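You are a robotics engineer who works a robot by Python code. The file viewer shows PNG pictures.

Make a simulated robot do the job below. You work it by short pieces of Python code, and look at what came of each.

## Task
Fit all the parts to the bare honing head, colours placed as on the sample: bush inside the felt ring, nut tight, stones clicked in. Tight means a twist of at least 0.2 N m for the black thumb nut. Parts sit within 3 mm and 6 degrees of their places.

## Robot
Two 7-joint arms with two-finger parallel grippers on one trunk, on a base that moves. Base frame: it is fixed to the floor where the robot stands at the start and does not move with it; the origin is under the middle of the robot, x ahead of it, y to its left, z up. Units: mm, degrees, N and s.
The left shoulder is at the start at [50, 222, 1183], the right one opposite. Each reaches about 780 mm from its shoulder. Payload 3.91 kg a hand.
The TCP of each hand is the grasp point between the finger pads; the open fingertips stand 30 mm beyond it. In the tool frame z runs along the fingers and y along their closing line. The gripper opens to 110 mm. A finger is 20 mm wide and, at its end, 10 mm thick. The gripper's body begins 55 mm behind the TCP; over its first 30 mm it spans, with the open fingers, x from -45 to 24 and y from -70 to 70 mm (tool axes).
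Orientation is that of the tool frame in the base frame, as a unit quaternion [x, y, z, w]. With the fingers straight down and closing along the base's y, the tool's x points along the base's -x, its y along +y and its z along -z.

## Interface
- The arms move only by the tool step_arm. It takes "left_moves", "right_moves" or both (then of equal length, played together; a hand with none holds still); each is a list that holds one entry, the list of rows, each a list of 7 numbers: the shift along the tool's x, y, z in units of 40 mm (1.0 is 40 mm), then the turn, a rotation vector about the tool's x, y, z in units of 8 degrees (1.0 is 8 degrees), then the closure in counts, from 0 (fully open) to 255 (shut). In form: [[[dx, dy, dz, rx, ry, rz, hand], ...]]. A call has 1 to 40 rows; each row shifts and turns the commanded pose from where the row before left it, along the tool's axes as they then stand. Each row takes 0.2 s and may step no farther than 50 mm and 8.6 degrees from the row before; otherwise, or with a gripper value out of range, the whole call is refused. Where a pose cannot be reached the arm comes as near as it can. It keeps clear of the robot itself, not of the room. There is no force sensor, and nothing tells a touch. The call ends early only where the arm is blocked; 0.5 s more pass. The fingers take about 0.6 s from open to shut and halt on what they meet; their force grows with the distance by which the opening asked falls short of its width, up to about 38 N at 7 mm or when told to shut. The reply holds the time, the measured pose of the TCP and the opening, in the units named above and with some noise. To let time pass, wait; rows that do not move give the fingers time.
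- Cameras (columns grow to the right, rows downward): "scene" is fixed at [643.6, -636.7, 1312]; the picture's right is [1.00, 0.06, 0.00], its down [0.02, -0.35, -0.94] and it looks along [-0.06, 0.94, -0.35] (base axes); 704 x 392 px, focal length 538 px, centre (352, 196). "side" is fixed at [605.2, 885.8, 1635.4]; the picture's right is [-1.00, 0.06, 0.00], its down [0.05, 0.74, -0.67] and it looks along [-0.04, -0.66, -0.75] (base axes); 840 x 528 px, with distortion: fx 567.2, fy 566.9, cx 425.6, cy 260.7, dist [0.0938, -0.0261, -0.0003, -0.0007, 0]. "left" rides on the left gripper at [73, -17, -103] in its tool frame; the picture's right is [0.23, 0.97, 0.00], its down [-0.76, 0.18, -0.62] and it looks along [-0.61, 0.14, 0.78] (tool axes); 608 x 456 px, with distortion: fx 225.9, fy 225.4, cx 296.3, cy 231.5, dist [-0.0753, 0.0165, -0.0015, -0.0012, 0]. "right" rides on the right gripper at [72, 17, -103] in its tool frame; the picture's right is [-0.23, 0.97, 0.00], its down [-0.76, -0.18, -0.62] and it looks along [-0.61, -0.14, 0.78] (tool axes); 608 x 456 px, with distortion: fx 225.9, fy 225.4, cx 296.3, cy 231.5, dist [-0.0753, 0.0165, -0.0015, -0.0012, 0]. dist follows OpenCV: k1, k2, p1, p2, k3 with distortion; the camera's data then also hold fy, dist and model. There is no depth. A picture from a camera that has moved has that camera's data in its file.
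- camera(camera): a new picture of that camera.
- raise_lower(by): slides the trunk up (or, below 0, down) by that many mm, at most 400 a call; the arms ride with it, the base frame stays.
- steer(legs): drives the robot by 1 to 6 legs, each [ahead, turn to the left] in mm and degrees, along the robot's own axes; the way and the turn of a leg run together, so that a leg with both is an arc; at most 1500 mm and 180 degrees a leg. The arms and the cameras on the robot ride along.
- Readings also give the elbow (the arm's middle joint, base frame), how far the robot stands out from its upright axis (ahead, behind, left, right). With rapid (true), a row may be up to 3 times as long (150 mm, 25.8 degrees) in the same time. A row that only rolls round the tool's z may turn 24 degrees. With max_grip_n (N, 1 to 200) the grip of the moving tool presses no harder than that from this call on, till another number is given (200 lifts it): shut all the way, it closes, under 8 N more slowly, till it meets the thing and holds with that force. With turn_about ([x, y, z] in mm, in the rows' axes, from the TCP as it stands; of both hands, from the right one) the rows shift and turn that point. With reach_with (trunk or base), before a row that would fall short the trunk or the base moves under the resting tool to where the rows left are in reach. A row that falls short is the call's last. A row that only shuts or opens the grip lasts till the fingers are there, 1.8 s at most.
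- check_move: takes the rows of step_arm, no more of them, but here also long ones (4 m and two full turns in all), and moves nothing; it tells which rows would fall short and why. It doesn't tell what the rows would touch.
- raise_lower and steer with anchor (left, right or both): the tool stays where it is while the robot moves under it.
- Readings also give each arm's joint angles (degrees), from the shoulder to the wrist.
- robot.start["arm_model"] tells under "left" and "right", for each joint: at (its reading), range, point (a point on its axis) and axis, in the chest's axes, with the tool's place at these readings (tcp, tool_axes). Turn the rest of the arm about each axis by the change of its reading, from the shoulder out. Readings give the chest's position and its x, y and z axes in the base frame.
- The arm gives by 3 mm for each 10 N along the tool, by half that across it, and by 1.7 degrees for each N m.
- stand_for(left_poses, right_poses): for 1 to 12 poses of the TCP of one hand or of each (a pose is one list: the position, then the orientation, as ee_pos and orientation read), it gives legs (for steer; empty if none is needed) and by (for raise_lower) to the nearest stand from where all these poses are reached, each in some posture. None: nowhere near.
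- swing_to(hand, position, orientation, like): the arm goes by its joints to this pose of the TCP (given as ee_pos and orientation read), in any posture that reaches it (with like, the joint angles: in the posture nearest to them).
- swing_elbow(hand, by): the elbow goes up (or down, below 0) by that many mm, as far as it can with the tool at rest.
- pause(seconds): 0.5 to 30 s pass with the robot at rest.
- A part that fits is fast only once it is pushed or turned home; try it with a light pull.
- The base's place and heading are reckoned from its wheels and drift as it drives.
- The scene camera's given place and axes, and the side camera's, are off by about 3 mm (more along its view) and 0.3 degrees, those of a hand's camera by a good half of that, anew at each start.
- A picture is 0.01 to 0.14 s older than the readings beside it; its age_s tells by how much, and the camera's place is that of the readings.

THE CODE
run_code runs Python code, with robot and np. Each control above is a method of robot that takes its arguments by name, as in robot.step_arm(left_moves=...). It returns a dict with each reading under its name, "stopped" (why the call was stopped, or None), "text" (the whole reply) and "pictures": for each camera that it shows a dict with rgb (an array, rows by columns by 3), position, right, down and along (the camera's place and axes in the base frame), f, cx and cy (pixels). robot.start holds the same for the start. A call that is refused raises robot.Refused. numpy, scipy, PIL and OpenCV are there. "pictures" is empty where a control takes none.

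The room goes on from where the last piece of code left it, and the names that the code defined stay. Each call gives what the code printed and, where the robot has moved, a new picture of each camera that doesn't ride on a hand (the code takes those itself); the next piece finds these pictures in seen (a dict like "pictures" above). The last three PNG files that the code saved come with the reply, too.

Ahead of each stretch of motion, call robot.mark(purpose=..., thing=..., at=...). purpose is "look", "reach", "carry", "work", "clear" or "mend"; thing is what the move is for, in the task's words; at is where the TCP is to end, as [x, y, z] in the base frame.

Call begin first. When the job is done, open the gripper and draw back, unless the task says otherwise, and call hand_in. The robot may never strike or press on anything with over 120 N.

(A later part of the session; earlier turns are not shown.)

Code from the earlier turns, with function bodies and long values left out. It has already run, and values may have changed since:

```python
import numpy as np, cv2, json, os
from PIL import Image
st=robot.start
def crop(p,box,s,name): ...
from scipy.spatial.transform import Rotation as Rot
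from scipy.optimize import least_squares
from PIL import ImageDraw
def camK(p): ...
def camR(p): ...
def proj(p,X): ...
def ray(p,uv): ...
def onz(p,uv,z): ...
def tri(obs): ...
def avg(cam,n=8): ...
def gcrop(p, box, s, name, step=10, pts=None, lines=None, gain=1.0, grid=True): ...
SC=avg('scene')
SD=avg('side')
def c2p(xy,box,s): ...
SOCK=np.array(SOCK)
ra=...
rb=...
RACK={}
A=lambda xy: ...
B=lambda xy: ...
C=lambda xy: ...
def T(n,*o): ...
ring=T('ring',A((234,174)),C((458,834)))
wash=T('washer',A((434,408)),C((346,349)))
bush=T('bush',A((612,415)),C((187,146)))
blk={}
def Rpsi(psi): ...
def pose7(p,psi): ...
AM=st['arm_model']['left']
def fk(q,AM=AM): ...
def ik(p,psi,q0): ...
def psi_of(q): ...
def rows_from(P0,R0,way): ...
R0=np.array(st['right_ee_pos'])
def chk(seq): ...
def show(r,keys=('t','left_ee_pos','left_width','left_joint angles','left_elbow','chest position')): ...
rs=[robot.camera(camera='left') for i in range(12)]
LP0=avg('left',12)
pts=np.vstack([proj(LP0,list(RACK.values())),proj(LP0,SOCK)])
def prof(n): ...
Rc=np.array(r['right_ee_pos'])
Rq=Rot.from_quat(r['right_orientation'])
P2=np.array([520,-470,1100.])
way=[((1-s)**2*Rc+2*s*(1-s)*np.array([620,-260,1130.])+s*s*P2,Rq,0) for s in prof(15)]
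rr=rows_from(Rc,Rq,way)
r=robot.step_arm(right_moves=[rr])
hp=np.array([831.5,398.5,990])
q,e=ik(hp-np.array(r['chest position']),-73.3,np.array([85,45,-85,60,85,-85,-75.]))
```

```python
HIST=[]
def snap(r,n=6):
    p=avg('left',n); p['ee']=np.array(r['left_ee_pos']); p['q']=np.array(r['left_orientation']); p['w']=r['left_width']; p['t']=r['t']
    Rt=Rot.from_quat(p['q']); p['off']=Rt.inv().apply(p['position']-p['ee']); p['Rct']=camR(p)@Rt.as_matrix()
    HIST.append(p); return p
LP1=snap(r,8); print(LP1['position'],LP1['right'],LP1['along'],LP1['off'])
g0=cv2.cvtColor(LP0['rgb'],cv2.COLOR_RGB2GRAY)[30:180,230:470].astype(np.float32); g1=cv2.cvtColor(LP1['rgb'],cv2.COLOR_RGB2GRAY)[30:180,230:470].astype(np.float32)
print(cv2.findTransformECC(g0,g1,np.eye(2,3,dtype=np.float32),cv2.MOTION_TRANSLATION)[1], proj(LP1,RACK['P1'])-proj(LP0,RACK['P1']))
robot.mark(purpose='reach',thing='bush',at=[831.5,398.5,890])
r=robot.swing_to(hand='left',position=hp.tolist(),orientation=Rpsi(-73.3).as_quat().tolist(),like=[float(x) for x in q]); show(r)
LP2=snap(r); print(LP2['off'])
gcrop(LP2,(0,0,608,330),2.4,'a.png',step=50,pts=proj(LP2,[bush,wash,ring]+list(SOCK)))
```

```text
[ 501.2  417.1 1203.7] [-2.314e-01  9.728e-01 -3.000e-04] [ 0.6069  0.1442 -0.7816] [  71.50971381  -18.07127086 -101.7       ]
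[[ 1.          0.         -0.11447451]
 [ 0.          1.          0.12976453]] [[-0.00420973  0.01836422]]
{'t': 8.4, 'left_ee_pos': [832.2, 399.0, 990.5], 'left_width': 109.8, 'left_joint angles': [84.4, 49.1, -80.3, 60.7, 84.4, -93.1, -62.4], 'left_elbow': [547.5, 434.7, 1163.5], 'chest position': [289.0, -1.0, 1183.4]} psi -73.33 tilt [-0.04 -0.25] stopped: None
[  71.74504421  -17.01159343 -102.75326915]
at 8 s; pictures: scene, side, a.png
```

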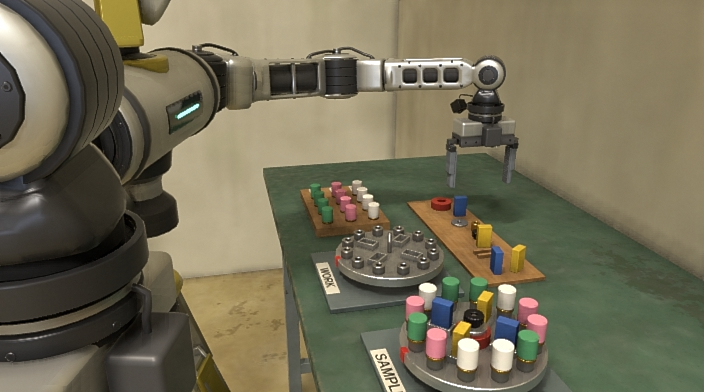

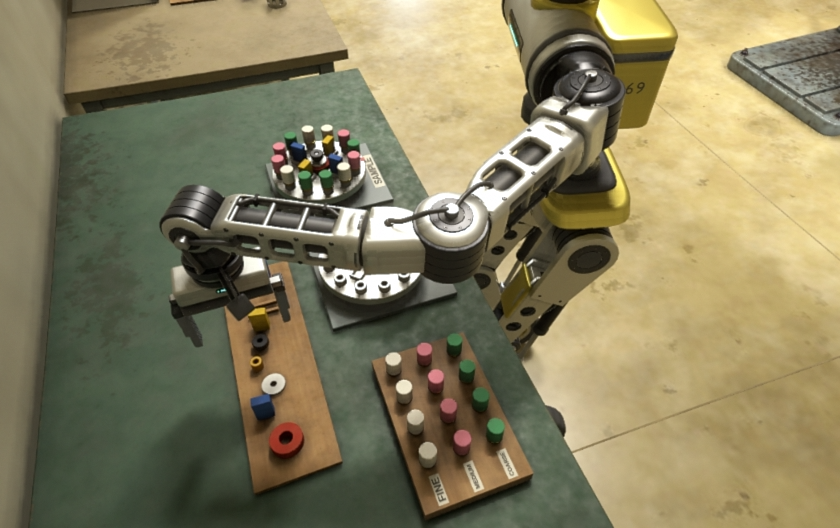

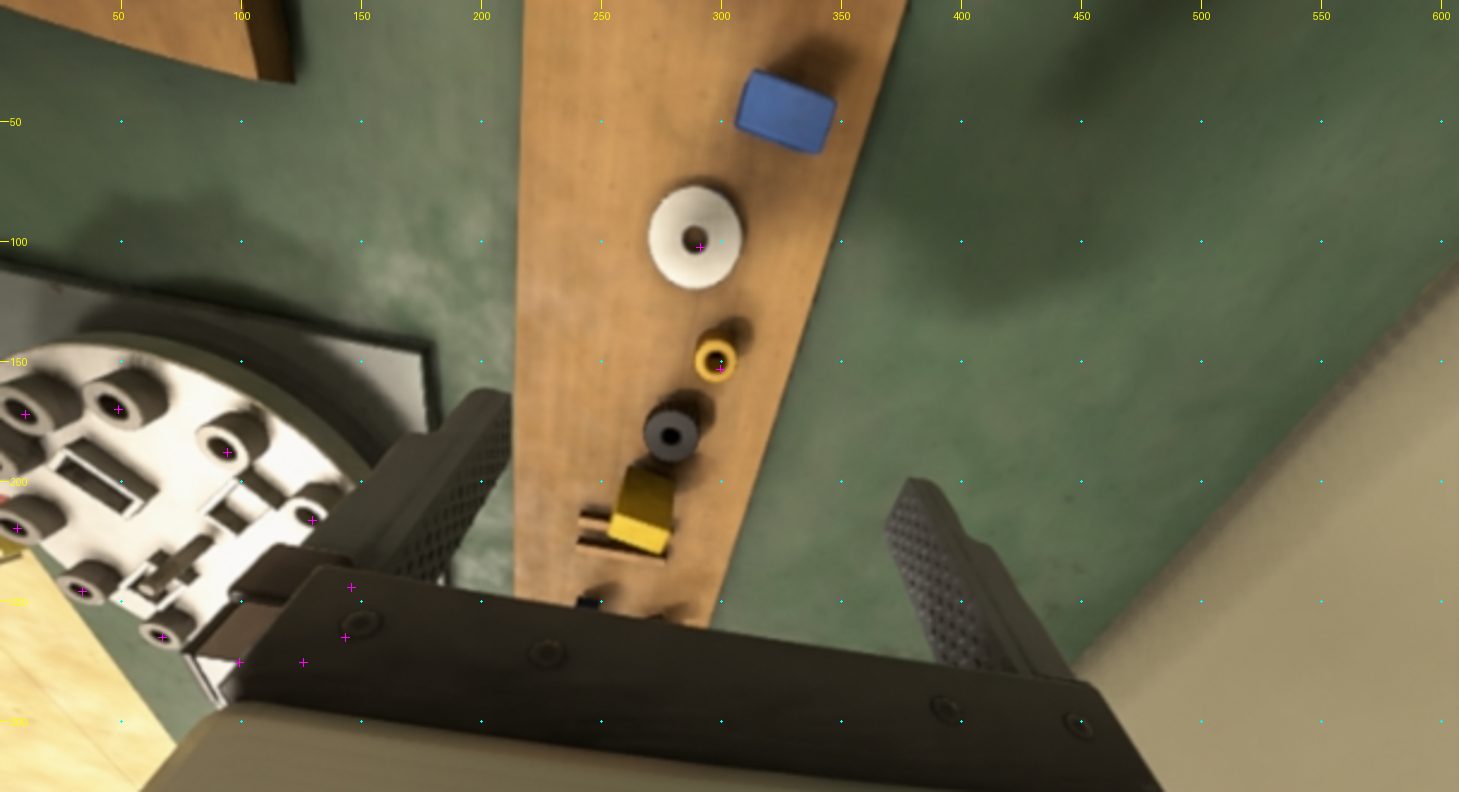

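```python
from scipy.ndimage import map_coordinates, gaussian_filter1d
def samp(p,X):
    uv=proj(p,X.reshape(-1,3)); im=p.setdefault('_f',p['rgb'].astype(np.float32))
    return np.stack([map_coordinates(im[...,c],[uv[:,1],uv[:,0]],order=3 if len(uv)<2e5 else 1,mode='nearest') for c in range(3)],-1).reshape(X.shape[:-1]+(3,))
def rect(p,c,half=20,res=0.1,circ=(),polys=()):
    n=int(2*half/res); g=(np.arange(n)+.5)*res-half
    X=np.stack(np.broadcast_arrays(c[0]+g[None,:],c[1]-g[:,None],c[2]+0*g[None,:]),-1)
    uv=proj(p,X.reshape(-1,3)).reshape(n,n,2).astype(np.float32)
    im=Image.fromarray(cv2.remap(p['rgb'],uv[...,0],uv[...,1],cv2.INTER_CUBIC)); d=ImageDraw.Draw(im)
    f=lambda x,y:((x-c[0]+half)/res-.5,(c[1]-y+half)/res-.5)
    for (x,y,r_) in circ:
        for a in np.arange(0,360,10): 
            u,v=f(x+r_*np.cos(np.radians(a)),y+r_*np.sin(np.radians(a))); d.ellipse([u-1,v-1,u+1,v+1],fill=(0,255,255))
    for P in polys: d.line([f(x,y) for x,y in list(P)+[P[0]]],fill=(255,0,255))
    return im
def sheet(ims,name,cols=4):
    w=max(i.width for i in ims);h=max(i.height for i in ims); rows=(len(ims)+cols-1)//cols
    S=Image.new('RGB',(w*min(cols,len(ims)),h*rows))
    for k,i in enumerate(ims): S.paste(i,((k%cols)*w,(k//cols)*h))
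    S.save(name)
def fitc(p,c,r0,wins=(3.5,2,1.2),sign=0,fixr=False,amask=None):
    # circle on a level plane; sign=+1: brighter outside, -1: brighter inside, 0: any colour edge
    c=np.array(c,float); r_=r0; A_=np.radians(np.arange(0,360,6.))
    if amask is not None: A_=A_[amask(np.degrees(A_))]
    for w in wins:
        s=np.arange(max(r_-w,0.5),r_+w+.01,0.1)
        X=np.stack([c[0]+s[None]*np.cos(A_)[:,None],c[1]+s[None]*np.sin(A_)[:,None],np.full((len(A_),len(s)),c[2])],-1)
        I=samp(p,X); G=gaussian_filter1d(I,2,axis=1,order=1,mode='nearest')
        g=np.linalg.norm(G,axis=2) if sign==0 else sign*G.sum(2)/1.7
        k=g.argmax(1); ok=(k>1)&(k<len(s)-2)&(g.max(1)>0.5)
        if ok.sum()<8: return None
        P=X[np.arange(len(A_)),k][ok,:2]; wt=np.sqrt(np.clip(g.max(1)[ok]/np.median(g.max(1)[ok]),0.2,1.5))
        sol=least_squares(lambda x:np.r_[wt*(np.linalg.norm(P-x[:2],axis=1)-x[2]),(20 if fixr else 0.05)*(x[2]-r0)],[c[0],c[1],r_],loss='soft_l1',f_scale=0.25)
        c[:2]=sol.x[:2]; r_=sol.x[2]
    return c,r_,float(np.median(np.abs(sol.fun))),int(ok.sum())
ims=[]
for k,X in RACK.items():
    f=fitc(LP1,X+[-4,0.5,0],11); print(k,(f[0]-X).round(2),np.round(f[1:],2)); ims.append(rect(LP1,f[0],16,0.12,[(*f[0][:2],f[1])]))
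sheet(ims,'a.png'); ims=[]
for k,X in enumerate(SOCK):
    if k in (6,7): continue
    f=fitc(LP1,X+[-3,0.5,0],5,sign=1); print(k,(f[0]-X).round(2),np.round(f[1:],2)); ims.append(rect(LP1,f[0],16,0.12,[(*f[0][:2],f[1])]))
sheet(ims,'b.png'); ims=[]
nut=np.array([835.5,359,874.])
for n,X,r0,sg in [('bush',bush,8.5,-1),('bush',bush,4.5,1),('wash',wash,17,-1),('wash',wash,4.5,1),('nut',nut,12,0),('nut',nut,4,1)]:
    f=fitc(LP2,X+[-2.5,3,0],r0,sign=sg); print(n,(f[0]-X).round(2),np.round(f[1:],2)); ims.append(rect(LP2,f[0],22,0.12,[(*f[0][:2],f[1])]))
sheet(ims,'c.png',3)
```

```text
G0 [-3.4  -0.08  0.  ] [11.5   0.13 60.  ]
G1 [-3.57 -0.43  0.  ] [11.57  0.17 60.  ]
G2 [-3.61 -0.2   0.  ] [11.52  0.11 60.  ]
G3 [-4.07 -0.63  0.  ] [11.65  0.18 60.  ]
P0 [-3.88 -0.13  0.  ] [11.77  0.11 60.  ]
P1 [-3.98  0.05  0.  ] [11.8   0.18 60.  ]
P2 [-4.02 -0.14  0.  ] [11.77  0.09 60.  ]
P3 [-4.25 -0.64  0.  ] [11.69  0.19 60.  ]
W0 [-3.76  0.16  0.  ] [11.82  0.12 60.  ]
W1 [-4.42 -0.47  0.  ] [11.93  0.1  60.  ]
W2 [-4.37 -0.63  0.  ] [12.06  0.12 60.  ]
W3 [-4.48 -0.85  0.  ] [11.92  0.11 60.  ]
0 [-1.88  0.37  0.  ] [ 5.37  0.1  60.  ]
1 [-1.87  0.63  0.  ] [ 5.33  0.1  60.  ]
2 [-1.68  0.56  0.  ] [ 5.25  0.18 60.  ]
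3 [-1.93  0.92  0.  ] [ 5.11  0.13 60.  ]
4 [-2.56  1.22  0.  ] [ 4.95  0.1  60.  ]
5 [-2.35  1.23  0.  ] [ 4.85  0.1  60.  ]
8 [-2.7   1.02  0.  ] [ 4.89  0.1  60.  ]
9 [-2.69  0.57  0.  ] [ 5.1   0.09 60.  ]
10 [-2.65  0.93  0.  ] [ 5.29  0.1  60.  ]
11 [-2.19  0.65  0.  ] [ 5.41  0.1  60.  ]
bush [-3.09  1.91  0.  ] [ 8.32  0.12 60.  ]
bush [-2.83  1.64  0.  ] [4.62e+00 1.00e-02 6.00e+01]
wash [-3.11  1.41  0.  ] [17.43  0.1  60.  ]
wash [-3.13  1.39  0.  ] [ 4.87  0.08 60.  ]
nut [-3.29  1.65  0.  ] [12.22  0.23 60.  ]
nut [-3.3   1.77  0.  ] [ 4.18  0.09 60.  ]
at 8 s; pictures: a.png, b.png, c.png
```

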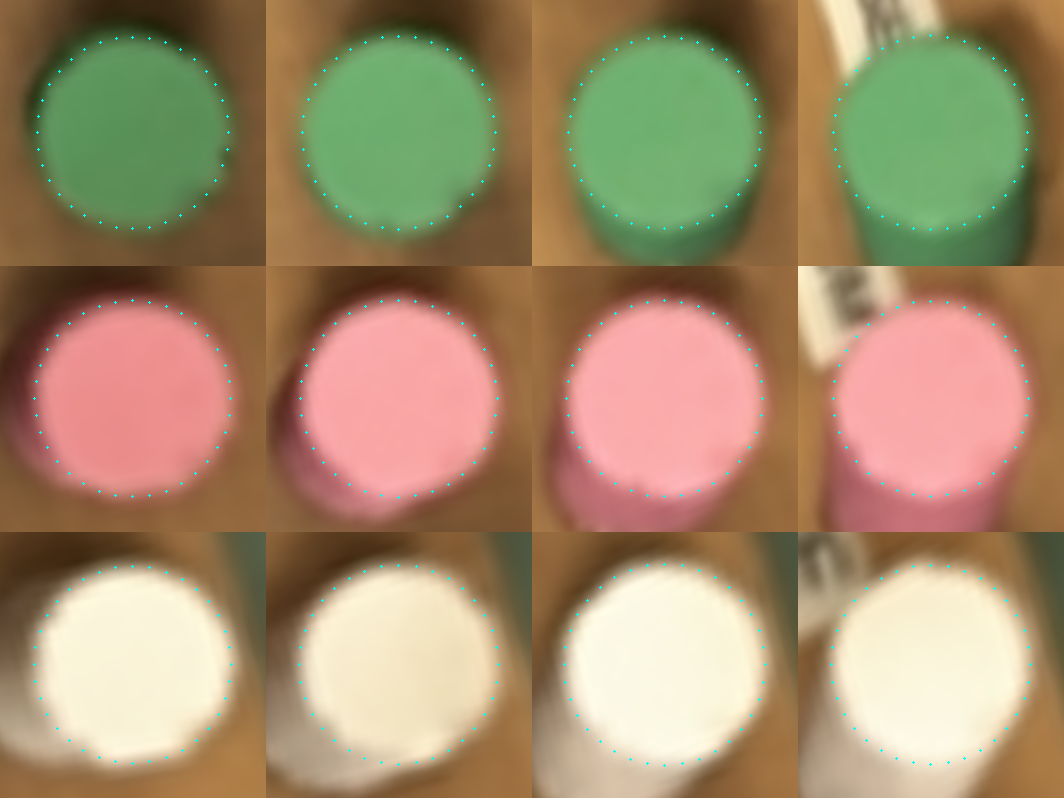

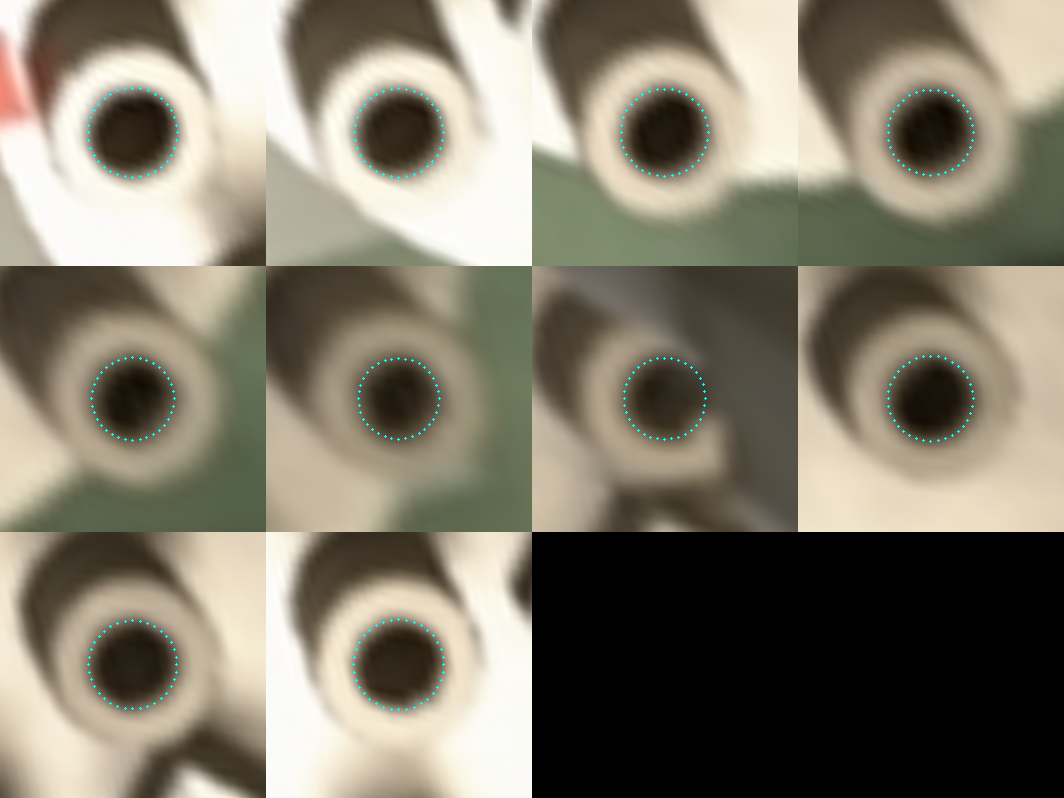

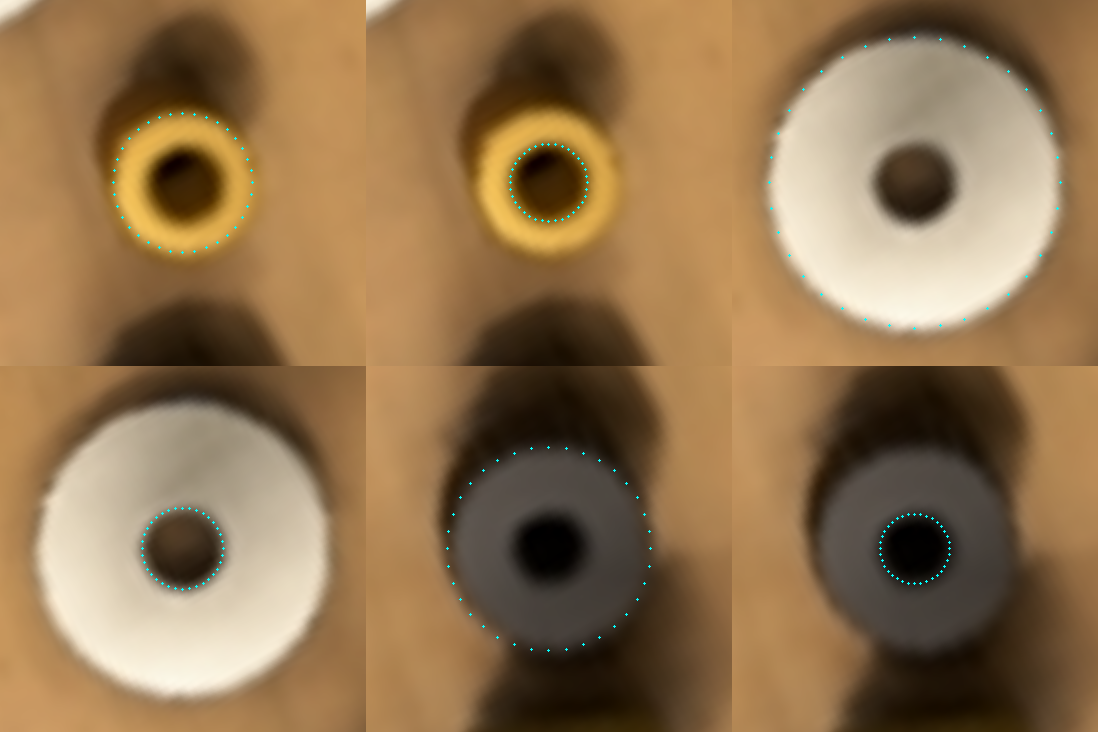

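```python
p0=st['pictures']['left']
Rt0=np.array(AM['tool_axes']).T
U,_,V=np.linalg.svd(Rt0); Rt0=U@V
RCT=camR(p0)@Rt0     # tool -> camera
print(RCT.round(4)); 
for h in HIST: print(np.degrees(Rot.from_matrix(RCT.T@h['Rct']).as_rotvec()).round(2))
OFF=np.array([72.6,-17.2,-102.7])
def toolpose(p):
    Rt=camR(p).T@RCT; return p['position']-Rt@OFF, Rt
def fingerlines(P,Rt,w):
    L=[]
    for s in (1,-1):
        y0,y1=s*w/2,s*(w/2+10)
        L.append([(10,y0,30),(10,y1,30),(-10,y1,30),(-10,y0,30),(10,y0,30)])
        for x in (10,-10):
            for y in (y0,y1): L.append([(x,y,30),(x,y,15),(x,y,0),(x,y,-20)])
    return [np.array(l)@Rt.T+P for l in L]
P,Rt=toolpose(LP2); FL=fingerlines(P,Rt,110); print(P,np.degrees(Rt[:2,2]))
i1=gcrop(LP2,(150,150,230,240),8,None,lines=[proj(LP2,l) for l in FL],gain=1.5); i2=gcrop(LP2,(355,185,435,275),8,None,lines=[proj(LP2,l) for l in FL],gain=1.5)
sheet([i1,i2],'a.png')
i1=gcrop(LP0,(150,150,230,240),8,None,gain=1.5); i2=gcrop(LP0,(355,185,435,275),8,None,gain=1.5)
sheet([i1,i2],'b.png')
SC2=avg('scene'); SD2=avg('side')
i1=gcrop(SC2,(435,130,530,200),10,None,lines=[proj(SC2,l) for l in FL],gain=1.3); i2=gcrop(SC2,(435,130,530,200),10,None,gain=1.3)
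sheet([i1,i2],'c.png',1)
```

```text
[[ 2.279e-01  9.737e-01 -6.000e-04]
 [-7.618e-01  1.779e-01 -6.229e-01]
 [-6.064e-01  1.424e-01  7.823e-01]]
[-0.03  0.08 -0.13]
[-0.13 -0.05  0.03]
[832.40341875 398.26863797 990.45460052] [-0.1847123  -0.24259282]
at 8 s; pictures: a.png, b.png, c.png
```

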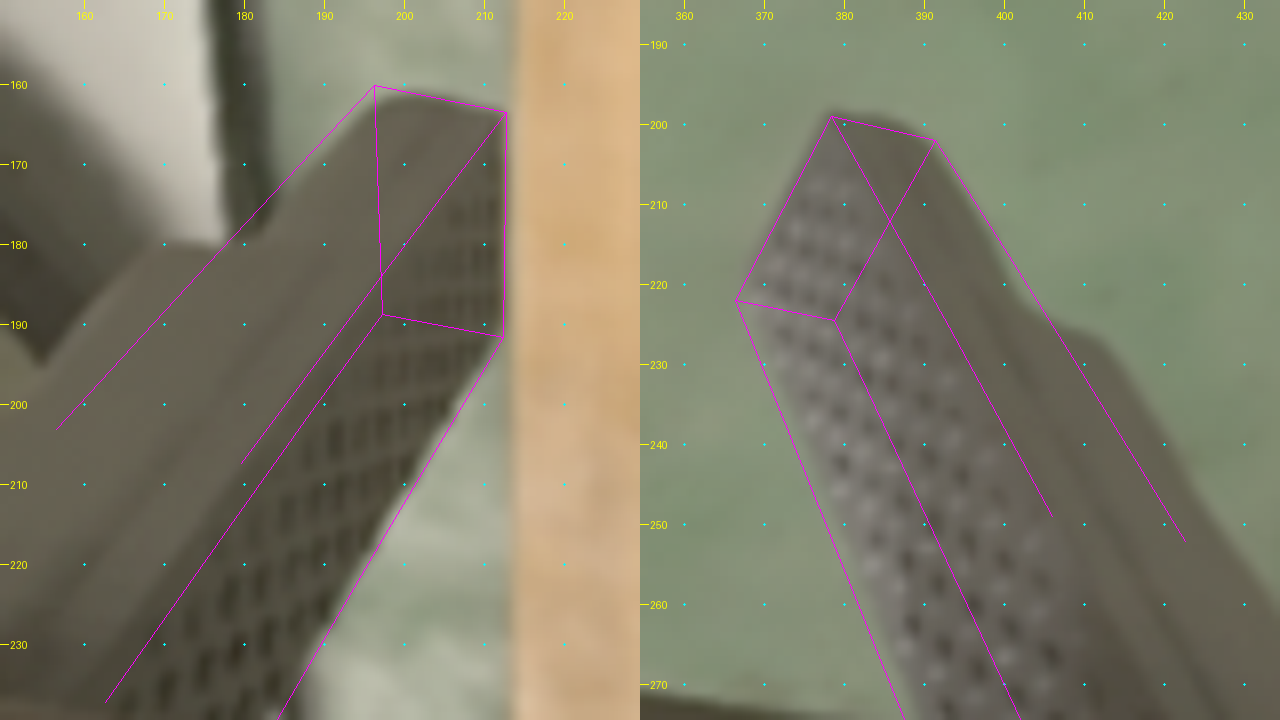

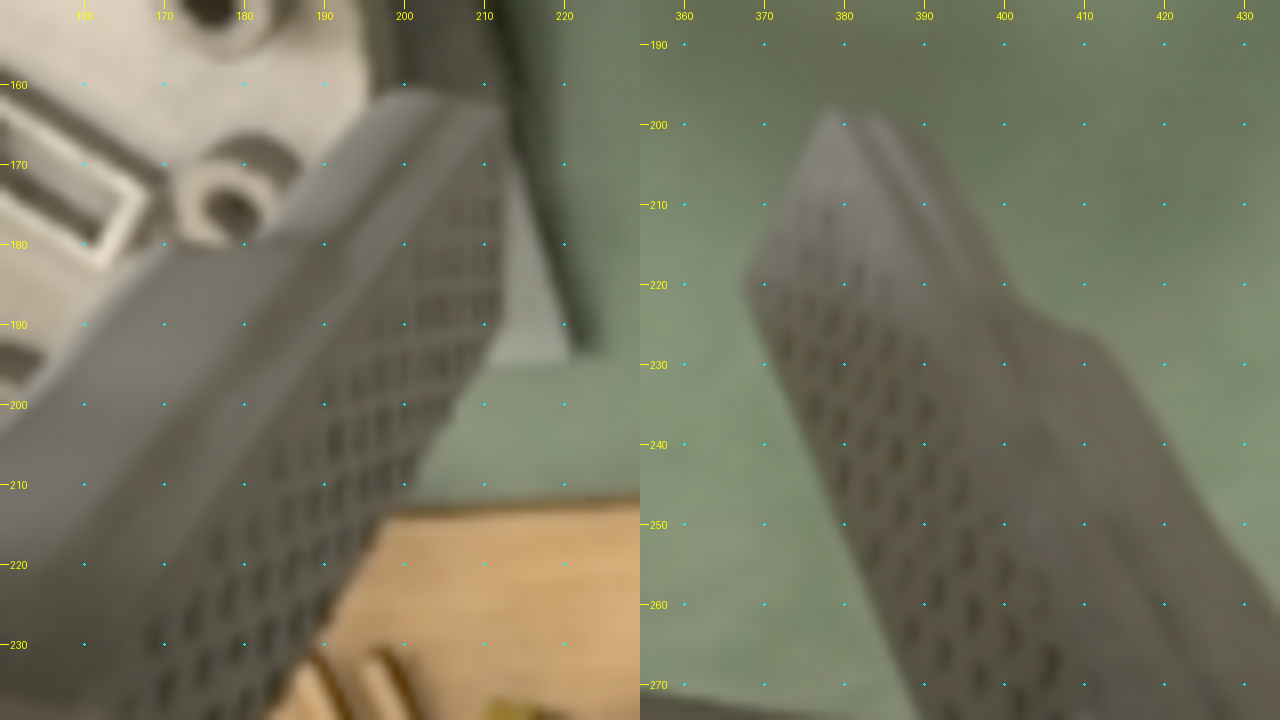

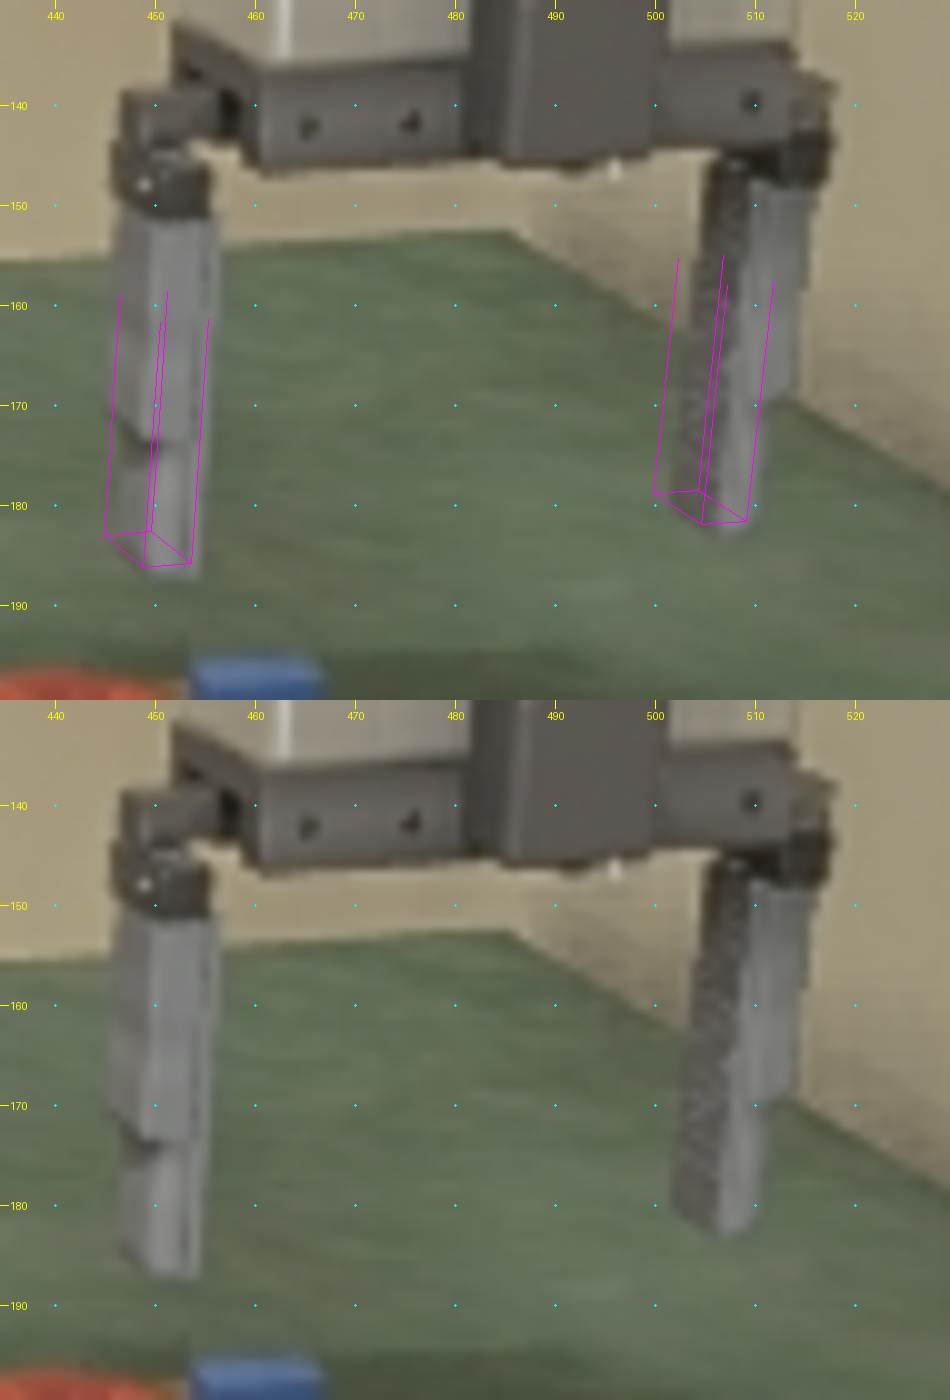

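```python
import copy
# observations: (camera key, point key, uv, sigma)
OBS=[]; PTS={}
def addW(key,X,obs):
    PTS[key]=np.array(X,float)
    for c_,uv in obs: OBS.append((c_,key,np.array(uv,float),0.2))
sa=[(219,345),(329,436),(538,497),(784,500),(985,442),(1081,355),(1057,258),(930,175),(737,131),(527,128),(345,168),(228,246)]
sb=[(1023,309),(900,180),(708,117),(492,130),(303,217),(190,362),(185,530),(298,672),(505,748),(743,733),(941,626),(1040,471)]
for k in range(12):
    OBS.append(('SC',('S',k),c2p(sa[k],(325,215),10),0.3)); OBS.append(('SD',('S',k),c2p(sb[k],(310,210),10),0.15))
for k in ra:
    for i in range(4): addW(k+str(i),RACK[k+str(i)],[('SC',c2p(ra[k][i],(295,170),12)),('SD',c2p(rb[k][i],(365,325),6))])
addW('ring',ring,[('SC',A((234,174))[1]),('SD',C((458,834))[1])])
addW('wash',wash,[('SC',A((434,408))[1]),('SD',C((346,349))[1])])
addW('bush',bush,[('SC',A((612,415))[1]),('SD',C((187,146))[1])])
addW('nut',nut,[('SD',B((404,812))[1])])
for k,v in blk.items():
    m=np.mean(v,0); e=np.array([0.35,0]); addW(k,m,[('SC',proj(SC,m)[0]-[0.3,-0.08]),('SD',proj(SD,m)[0]-[0.4,0.07])])
FIX={}  # points known in arm frame
FIX['f1']=P+Rt@[-10,-55,30]; OBS.append(('SC','f1',np.array([454.6,187.1]),0.3))
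FIX['f2']=P+Rt@[10,55,30]; OBS.append(('SC','f2',np.array([501.4,180.0]),0.3))
HP={}
def addH(name,p,key,f,sig=0.2):
    HP[name]=p; OBS.append((name,key,proj(p,f[0])[0],sig))
for k,X in RACK.items(): addH('LP1',LP1,k,fitc(LP1,X+[-4,0.5,0],11),0.3)
for k in (0,1,2,3,4,5,9,10,11): addH('LP1',LP1,('S',k),fitc(LP1,SOCK[k]+[-2.3,0.5,0],5,sign=1),0.15)
for n,X,r0 in [('bush',bush,4.5),('wash',wash,4.5),('nut',nut,4)]: addH('LP2',LP2,n,fitc(LP2,X+[-2.5,2,0],r0,sign=1),0.15)
for k in (0,1,7,8,9,10):
    f=fitc(LP2,SOCK[k]+[-2.5,0.5,0],5,sign=1); print(k,(f[0]-SOCK[k]).round(2),np.round(f[1:],2))
    if k in (0,1,8,9,10): addH('LP2',LP2,('S',k),f,0.25)
def adj(p,x,hand=False):
    q=dict(p); Rc=camR(p)
    Rn=Rot.from_rotvec(np.radians(x[3:6])).as_matrix()@Rc
    q['position']=p['position']+(Rc.T@x[:3]); q['right'],q['down'],q['along']=Rn; return q
def sockpos(h,k): a=np.radians(h[3]+30*k); return np.array([h[0]+h[4]*np.cos(a),h[1]+h[4]*np.sin(a),h[2]])
def bundle(verbose=True,sp=0.3,sr=0.04):
    global HE,XS,XD,HEAD,PT,SCc,SDc,PN
    keys=list(PTS); hn=list(HP)
    x0=np.r_[np.zeros(18),657,210,908,-163.3,76,np.ravel([PTS[k] for k in keys]),np.zeros(6*len(hn))]
    groups={}
    for o in OBS: groups.setdefault(o[0],[]).append(o)
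    def unpack(x):
        pts={k:x[23+3*i:26+3*i] for i,k in enumerate(keys)}; pts.update(FIX)
        for k in range(12): pts[('S',k)]=sockpos(x[18:23],k)
        n0=23+3*len(keys); cams={'SC':adj(SC,x[:6]),'SD':adj(SD,x[6:12])}
        for i,n in enumerate(hn): cams[n]=adj(HP[n],x[12:18]+x[n0+6*i:n0+6*i+6])
        return pts,cams,x[n0:].reshape(-1,6)
    def f(x):
        pts,cams,pn=unpack(x); res=[]
        for c_,os_ in groups.items():
            res.append(((proj(cams[c_],[pts[o[1]] for o in os_])-np.array([o[2] for o in os_]))/np.array([o[3] for o in os_])[:,None]).ravel())
        res+=[x[:6]/[4,4,6,.4,.4,.4],x[6:12]/[4,4,6,.4,.4,.4],x[12:18]/[.6,.6,.6,.17,.17,.17],(pn/[sp,sp,sp,sr,sr,sr]).ravel()]
        zs=np.array([pts[k][2] for k in RACK]); res.append((zs-zs.mean())/0.1)
        zs=np.array([pts[k][2] for k in blk]); res.append((zs-zs.mean())/0.1)
        return np.concatenate(res)
    s=least_squares(f,x0,loss='soft_l1',f_scale=1.5); x=s.x
    PT,cams,pn=unpack(x); HE=x[12:18]; HEAD=x[18:23]; SCc=cams['SC']; SDc=cams['SD']; PN=dict(zip(hn,pn))
    if verbose:
        print('SC',x[:6].round(2),'SD',x[6:12].round(2),'HE',HE.round(2),'HEAD',HEAD.round(2))
        for c_,os_ in groups.items():
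            e=proj(cams[c_],[PT[o[1]] for o in os_])-np.array([o[2] for o in os_]); print(c_,len(e),'rms',np.sqrt((e**2).mean()).round(2),PN[c_].round(2) if c_ in PN else '')
bundle()
for k in PTS: print(k,PT[k].round(1))
i1=gcrop(SD2,(165,280,305,355),9,'a.png',lines=[proj(SDc,l) for l in FL],gain=1.3)
```

```text
0 [-1.56 -0.46  0.  ] [ 5.07  0.11 60.  ]
1 [-0.75  0.28  0.  ] [ 4.95  0.18 60.  ]
7 [-2.05  1.22  0.  ] [ 5.14  0.12 60.  ]
8 [-1.89  0.54  0.  ] [ 5.45  0.1  60.  ]
9 [-1.91 -0.23  0.  ] [ 5.26  0.11 60.  ]
10 [-1.55  0.25  0.  ] [ 5.2   0.18 60.  ]
SC [ 1.8  -1.21  2.18 -0.03  0.19  0.01] SD [ 3.03 -1.54  1.76  0.04  0.03  0.21] HE [-0.66  1.   -0.81  0.1   0.03 -0.21] HEAD [ 655.04  210.87  909.34 -163.24   75.55]
SC 33 rms 0.13 
SD 32 rms 0.06 
LP1 21 rms 0.08 [-0.04  0.3  -0.02  0.01 -0.03  0.01]
LP2 8 rms 0.09 [-0.1  -0.08 -0.13 -0.    0.03 -0.02]
G0 [526.7 395.7 901.3]
G1 [512.3 443.1 901.4]
G2 [498.1 490.6 901.3]
G3 [483.6 538.4 901.3]
P0 [574.1 409.9 901.4]
P1 [559.9 457.4 901.4]
P2 [545.4 505.  901.4]
P3 [531.1 552.6 901.4]
W0 [621.7 424.3 901.4]
W1 [607.3 471.8 901.4]
W2 [593.  519.4 901.4]
W3 [578.8 566.9 901.4]
ring [773.7 524.2 874.4]
wash [804.4 431.6 862.1]
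bush [832.5 398.5 875.5]
nut [831.8 359.8 875. ]
B1 [809.5 478.8 901.3]
Y1 [836.1 322.9 901.3]
B2 [841.7 221.6 901.3]
Y2 [880.2 230.9 901.3]
at 8 s; pictures: a.png
```

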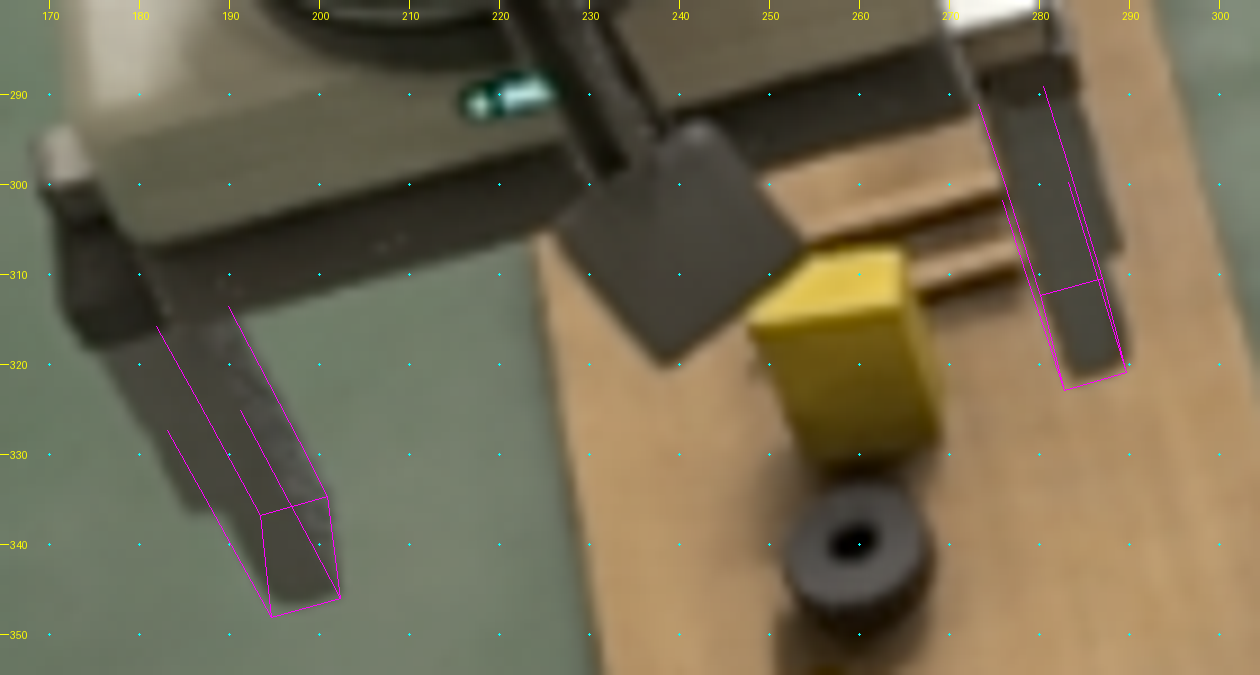

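```python
for nm,X,uv in [('h1',[10,-54.9,30],(212.3,162.9)),('h2',[-10,-54.9,30],(212.3,190.8)),('h3',[10,54.9,30],(378.1,198.3)),('h4',[-10,54.9,30],(366.8,221.0))]:
    FIX[nm]=P+Rt@X; OBS.append(('LP2',nm,np.array(uv),0.35))
for nm,X,uv in [('s1',[10,54.9,30],(202.3,345.3)),('s2',[10,-54.9,30],(283.2,322.2))]:
    FIX[nm]=P+Rt@X; OBS.append(('SD',nm,np.array(uv),0.4))
bundle()
for k in ['ring','wash','bush','nut','B1']: print(k,PT[k].round(1))
CMD={'p':hp.copy(),'psi':-73.3,'h':0,'tilt':np.zeros(2)}
def cnt(w): return float(np.clip(255*(1-w/110.),0,255))
def Rcmd(psi,tilt): return Rot.from_rotvec(np.radians([tilt[0],tilt[1],0]))*Rpsi(psi)
def play(way,**kw):
    # way: list of (p,psi,h)
    global r
    tl=kw.pop('tilt',CMD['tilt']); n=len(way)
    W=[(p,Rcmd(s,CMD['tilt']+(np.array(tl)-CMD['tilt'])*min(1,(i+1)/min(n,4))),h) for i,(p,s,h) in enumerate(way)]
    rows=rows_from(CMD['p'],Rcmd(CMD['psi'],CMD['tilt']),W)
    r=robot.step_arm(left_moves=[rows],**kw)
    CMD.update(p=np.array(way[-1][0],float),psi=way[-1][1],h=way[-1][2],tilt=np.array(tl,float))
    if r['stopped']: print('STOPPED',r['text'])
    return r
def line(p,psi=None,h=None,n=None,v=35,frm=None):
    p0,s0,h0=frm if frm is not None else (CMD['p'],CMD['psi'],CMD['h'])
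    p=np.array(p,float); psi=s0 if psi is None else psi; h=h0 if h is None else h
    if n is None: n=int(max(1,np.ceil(max(np.linalg.norm(p-p0)/v,abs(psi-s0)/6.7))))
    return [(p0+(p-p0)*s,s0+(psi-s0)*s,h) for s in prof(n)]
def look(n=5,pr=True):
    p=snap(r,n); P,Rt=toolpose(p); p['P']=P; p['Rt']=Rt; p['cmd']=copy.deepcopy(CMD)
    p['psi']=np.degrees(np.arctan2(-Rt[1,0],-Rt[0,0]))
    if pr: print('t',r['t'],'cmd',CMD['p'].round(2),round(CMD['psi'],1),'| cam-cmd',(P-CMD['p']).round(2),'dpsi %.2f'%((p['psi']-CMD['psi']+180)%360-180),'tilt',np.degrees(Rt[:2,2]).round(2),'| read-cmd',(p['ee']-CMD['p']).round(1),'w',p['w'],'J',np.round(r['left_joint angles']).astype(int))
    p['c']=adj(p,HE); p['c'].pop('_f',None)
    return p
play(line([*PT['bush'][:2],925],h=cnt(32),n=4))
L=look()
ims=[]
for n_,r0,sg in [('bush',4.6,1),('nut',4.2,1),('wash',4.8,1)]:
    f=fitc(L['c'],PT[n_],r0,sign=sg); print(n_,(f[0]-PT[n_]).round(2),np.round(f[1:],2))
gcrop(L,(150,0,450,300),3.5,'a.png',step=50,pts=proj(L['c'],[PT['bush'],PT['nut'],PT['wash']]),lines=[proj(L['c'],l) for l in fingerlines(L['P'],L['Rt'],L['w'])])
```

```text
SC [ 2.52  0.08  1.63 -0.05  0.22  0.1 ] SD [ 3.53 -0.47  1.4   0.02  0.09  0.23] HE [ 0.03  0.67  0.01  0.06  0.06 -0.15] HEAD [ 655.63  210.82  908.29 -163.2    75.68]
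SC 33 rms 0.17 
SD 34 rms 0.09 
LP1 21 rms 0.09 [-0.21  0.46  0.04  0.02 -0.03  0.01]
LP2 12 rms 0.2 [ 0.21 -0.21 -0.04 -0.02  0.04 -0.02]
ring [774.1 524.8 873.6]
wash [805.1 432.  861.2]
bush [833.1 398.9 874.7]
nut [832.4 360.4 874.3]
B1 [810.  479.4 900.5]
t 9.7 cmd [833.15 398.94 925.  ] -73.3 | cam-cmd [ 0.78 -0.28  0.3 ] dpsi -0.12 tilt [-0.1  -0.32] | read-cmd [0.6 0.8 0.4] w 32.1 J [ 77  47 -80  58  83 -86 -64]
bush [1.65 3.13 0.  ] [ 2.65  0.08 22.  ]
nut [0.06 0.8  0.  ] [ 3.77  0.24 60.  ]
wash [-0.6   0.08  0.  ] [ 4.95  0.1  60.  ]
at 10 s; pictures: scene, side, a.png
```

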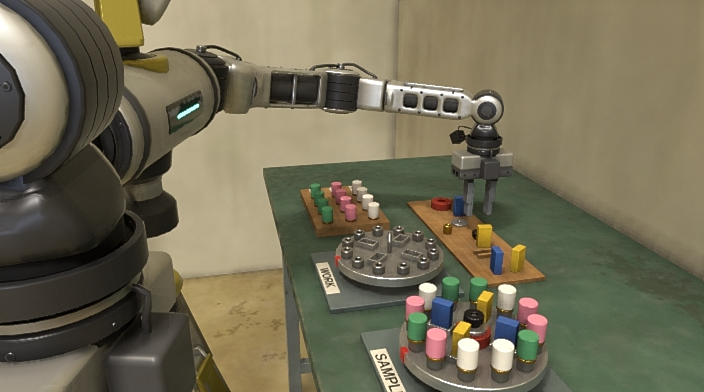

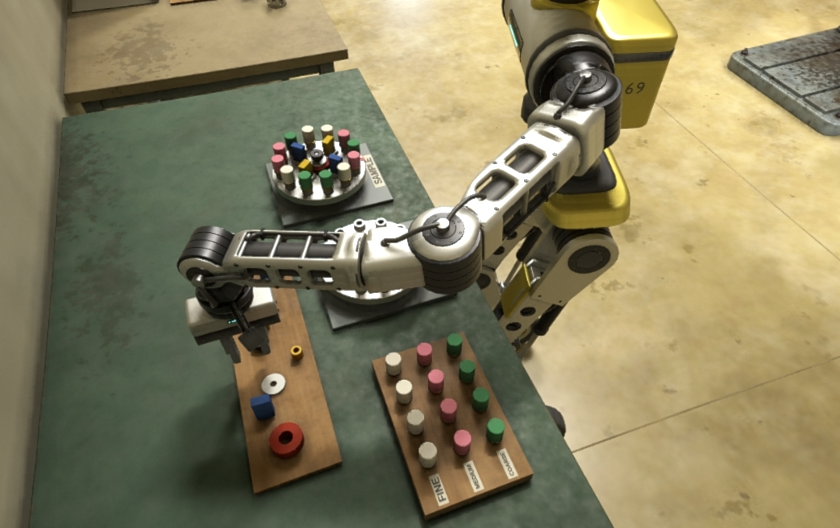

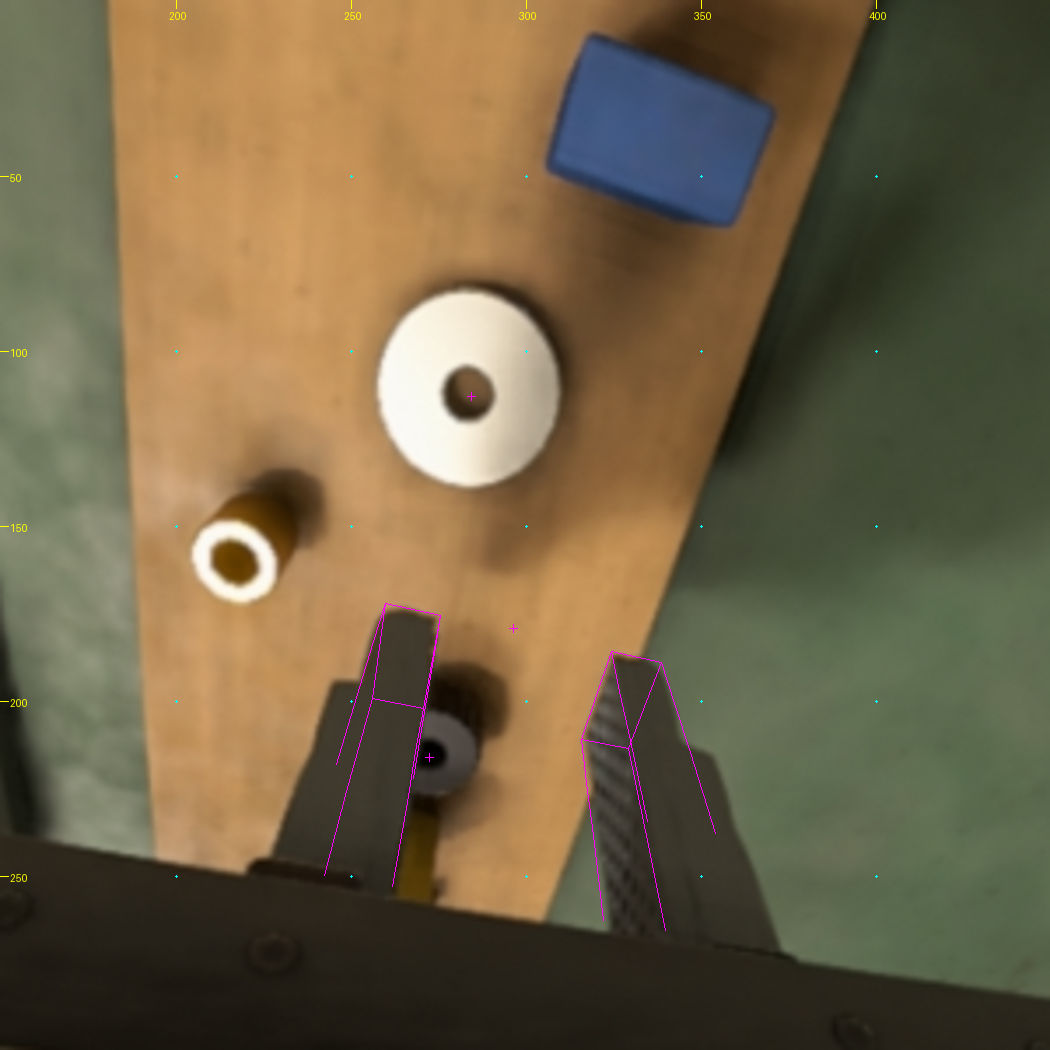

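```python
def fixed(n=4):
    a=avg('scene',n); b=avg('side',n)
    for q,c in ((a,SCc),(b,SDc)):
        for k in ('position','right','down','along'): q[k]=c[k]
    return a,b
S1,S2=fixed()
X=onz(L['c'],c2p((235,561),(150,0),3.5),874.5)[0]
f=fitc(L['c'],X,4.6,sign=1); f2=fitc(L['c'],X,8.4,sign=-1); g=fitc(S2,X,4.6,sign=1); print(f,f2,g)
print(tri([(L['c'],proj(L['c'],f[0])[0]),(S2,proj(S2,g[0])[0])]))
d=np.abs(S1['rgb'].astype(int)-SC['rgb']).sum(2).clip(0,255).astype(np.uint8)
sheet([gcrop(S1,(290,170,560,310),4,None,grid=False),gcrop(np.dstack([d]*3),(290,170,560,310),4,None,grid=False)],'a.png',1)
```

```text
(array([777.17385052, 384.05169974, 874.5       ]), np.float64(4.784039437933986), 0.09921162787883071, 60) (array([777.21375231, 384.08411119, 874.5       ]), np.float64(8.435300409443377), 0.1072319074448292, 60) (array([773.83766998, 382.66114935, 874.5       ]), np.float64(4.6523958713840186), 0.11023609792472036, 60)
(array([775.76949069, 379.02815487, 867.08383408]), [array([-1.06,  1.08]), array([-0.24,  0.69])])
at 10 s; pictures: a.png
```

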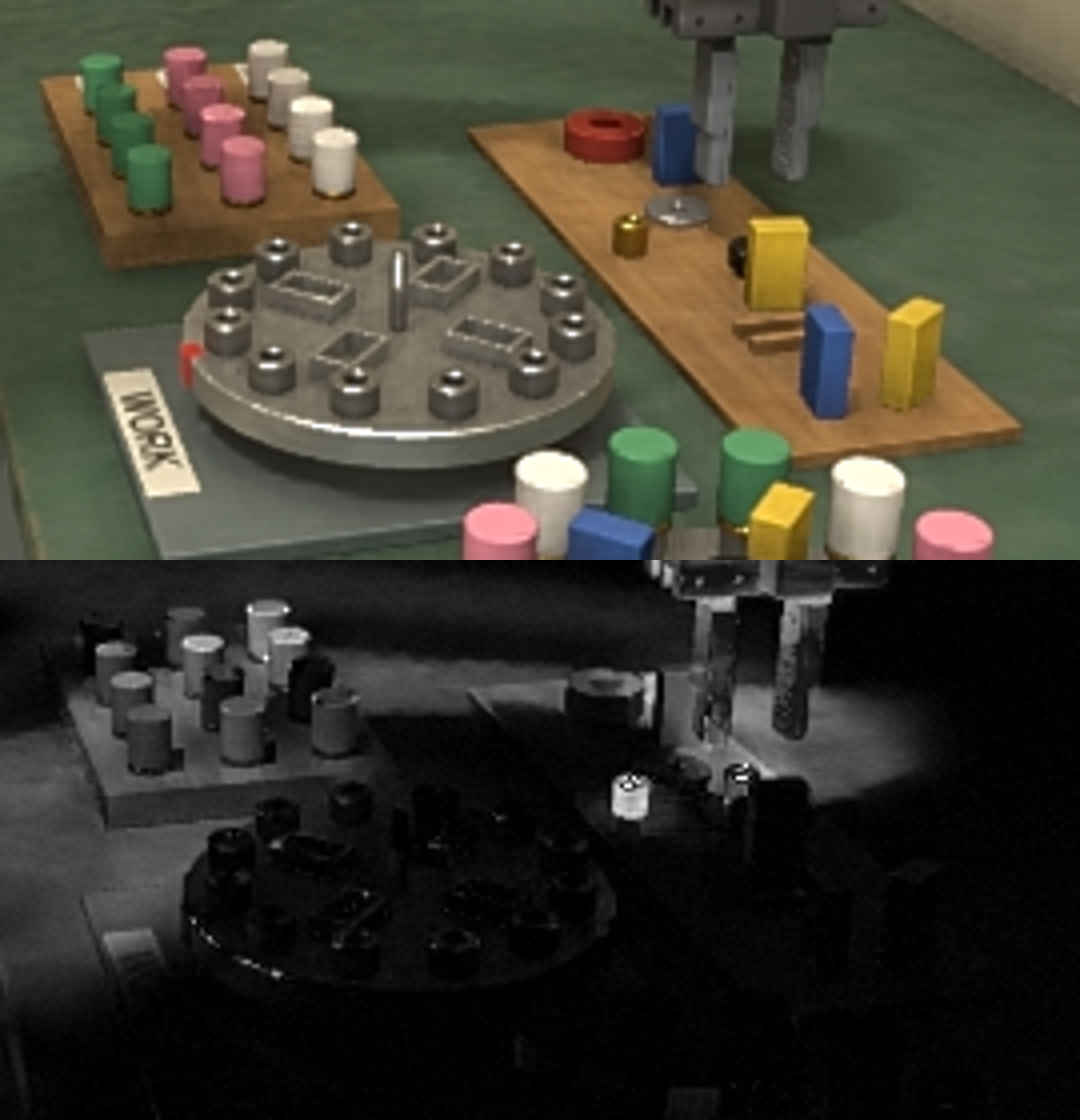

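```python
for i in range(2):
    L=look(pr=False); S1,S2=fixed()
    f=fitc(L['c'],X,4.6,sign=1); f=fitc(L['c'],f[0],4.6,sign=1); g=fitc(S2,[773.8,382.7,874.5],4.6,sign=1); print(f,g, L['P'])
```

```text
(array([777.17882288, 384.05664112, 874.5       ]), np.float64(4.781299051150289), 0.09178489872877856, 60) (array([773.8434766 , 382.66404727, 874.5       ]), np.float64(4.640213041469214), 0.09922058012215446, 60) [833.92258864 398.6561501  925.29659195]
(array([777.17914595, 384.04108361, 874.5       ]), np.float64(4.7772363453674), 0.08140998268224481, 60) (array([773.82456724, 382.67459404, 874.5       ]), np.float64(4.658657908801409), 0.10925526302855727, 60) [833.92258864 398.6561501  925.29659195]
at 10 s; pictures: none, as the robot has not moved
```

```python
print(L['age_s'],S1['age_s'],S2['age_s'])
robot.mark(purpose='reach',thing='bush',at=[774,383,891])
play(line([773.2,382.9,920],n=4))
L=look(); S1,S2=fixed()
f=fitc(L['c'],[774,383,874.5],4.6,sign=1); print(f)
gcrop(L,(150,0,450,300),3.5,'a.png',step=50,pts=proj(L['c'],[f[0],PT['nut'],PT['wash']]),lines=[proj(L['c'],l) for l in fingerlines(L['P'],L['Rt'],L['w'])])
```

```text
0.049 0.036 0.032
t 11.0 cmd [773.2 382.9 920. ] -73.3 | cam-cmd [ 0.76 -0.85 -0.02] dpsi 0.04 tilt [ 0.1 -0.1] | read-cmd [ 0.  -0.2  1.1] w 32.1 J [ 76  60 -84  82  84 -84 -52]
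(array([769.68483861, 382.36540404, 874.5       ]), np.float64(4.813523754295841), 0.0060643912984241185, 60)
at 11 s; pictures: scene, side, a.png
```

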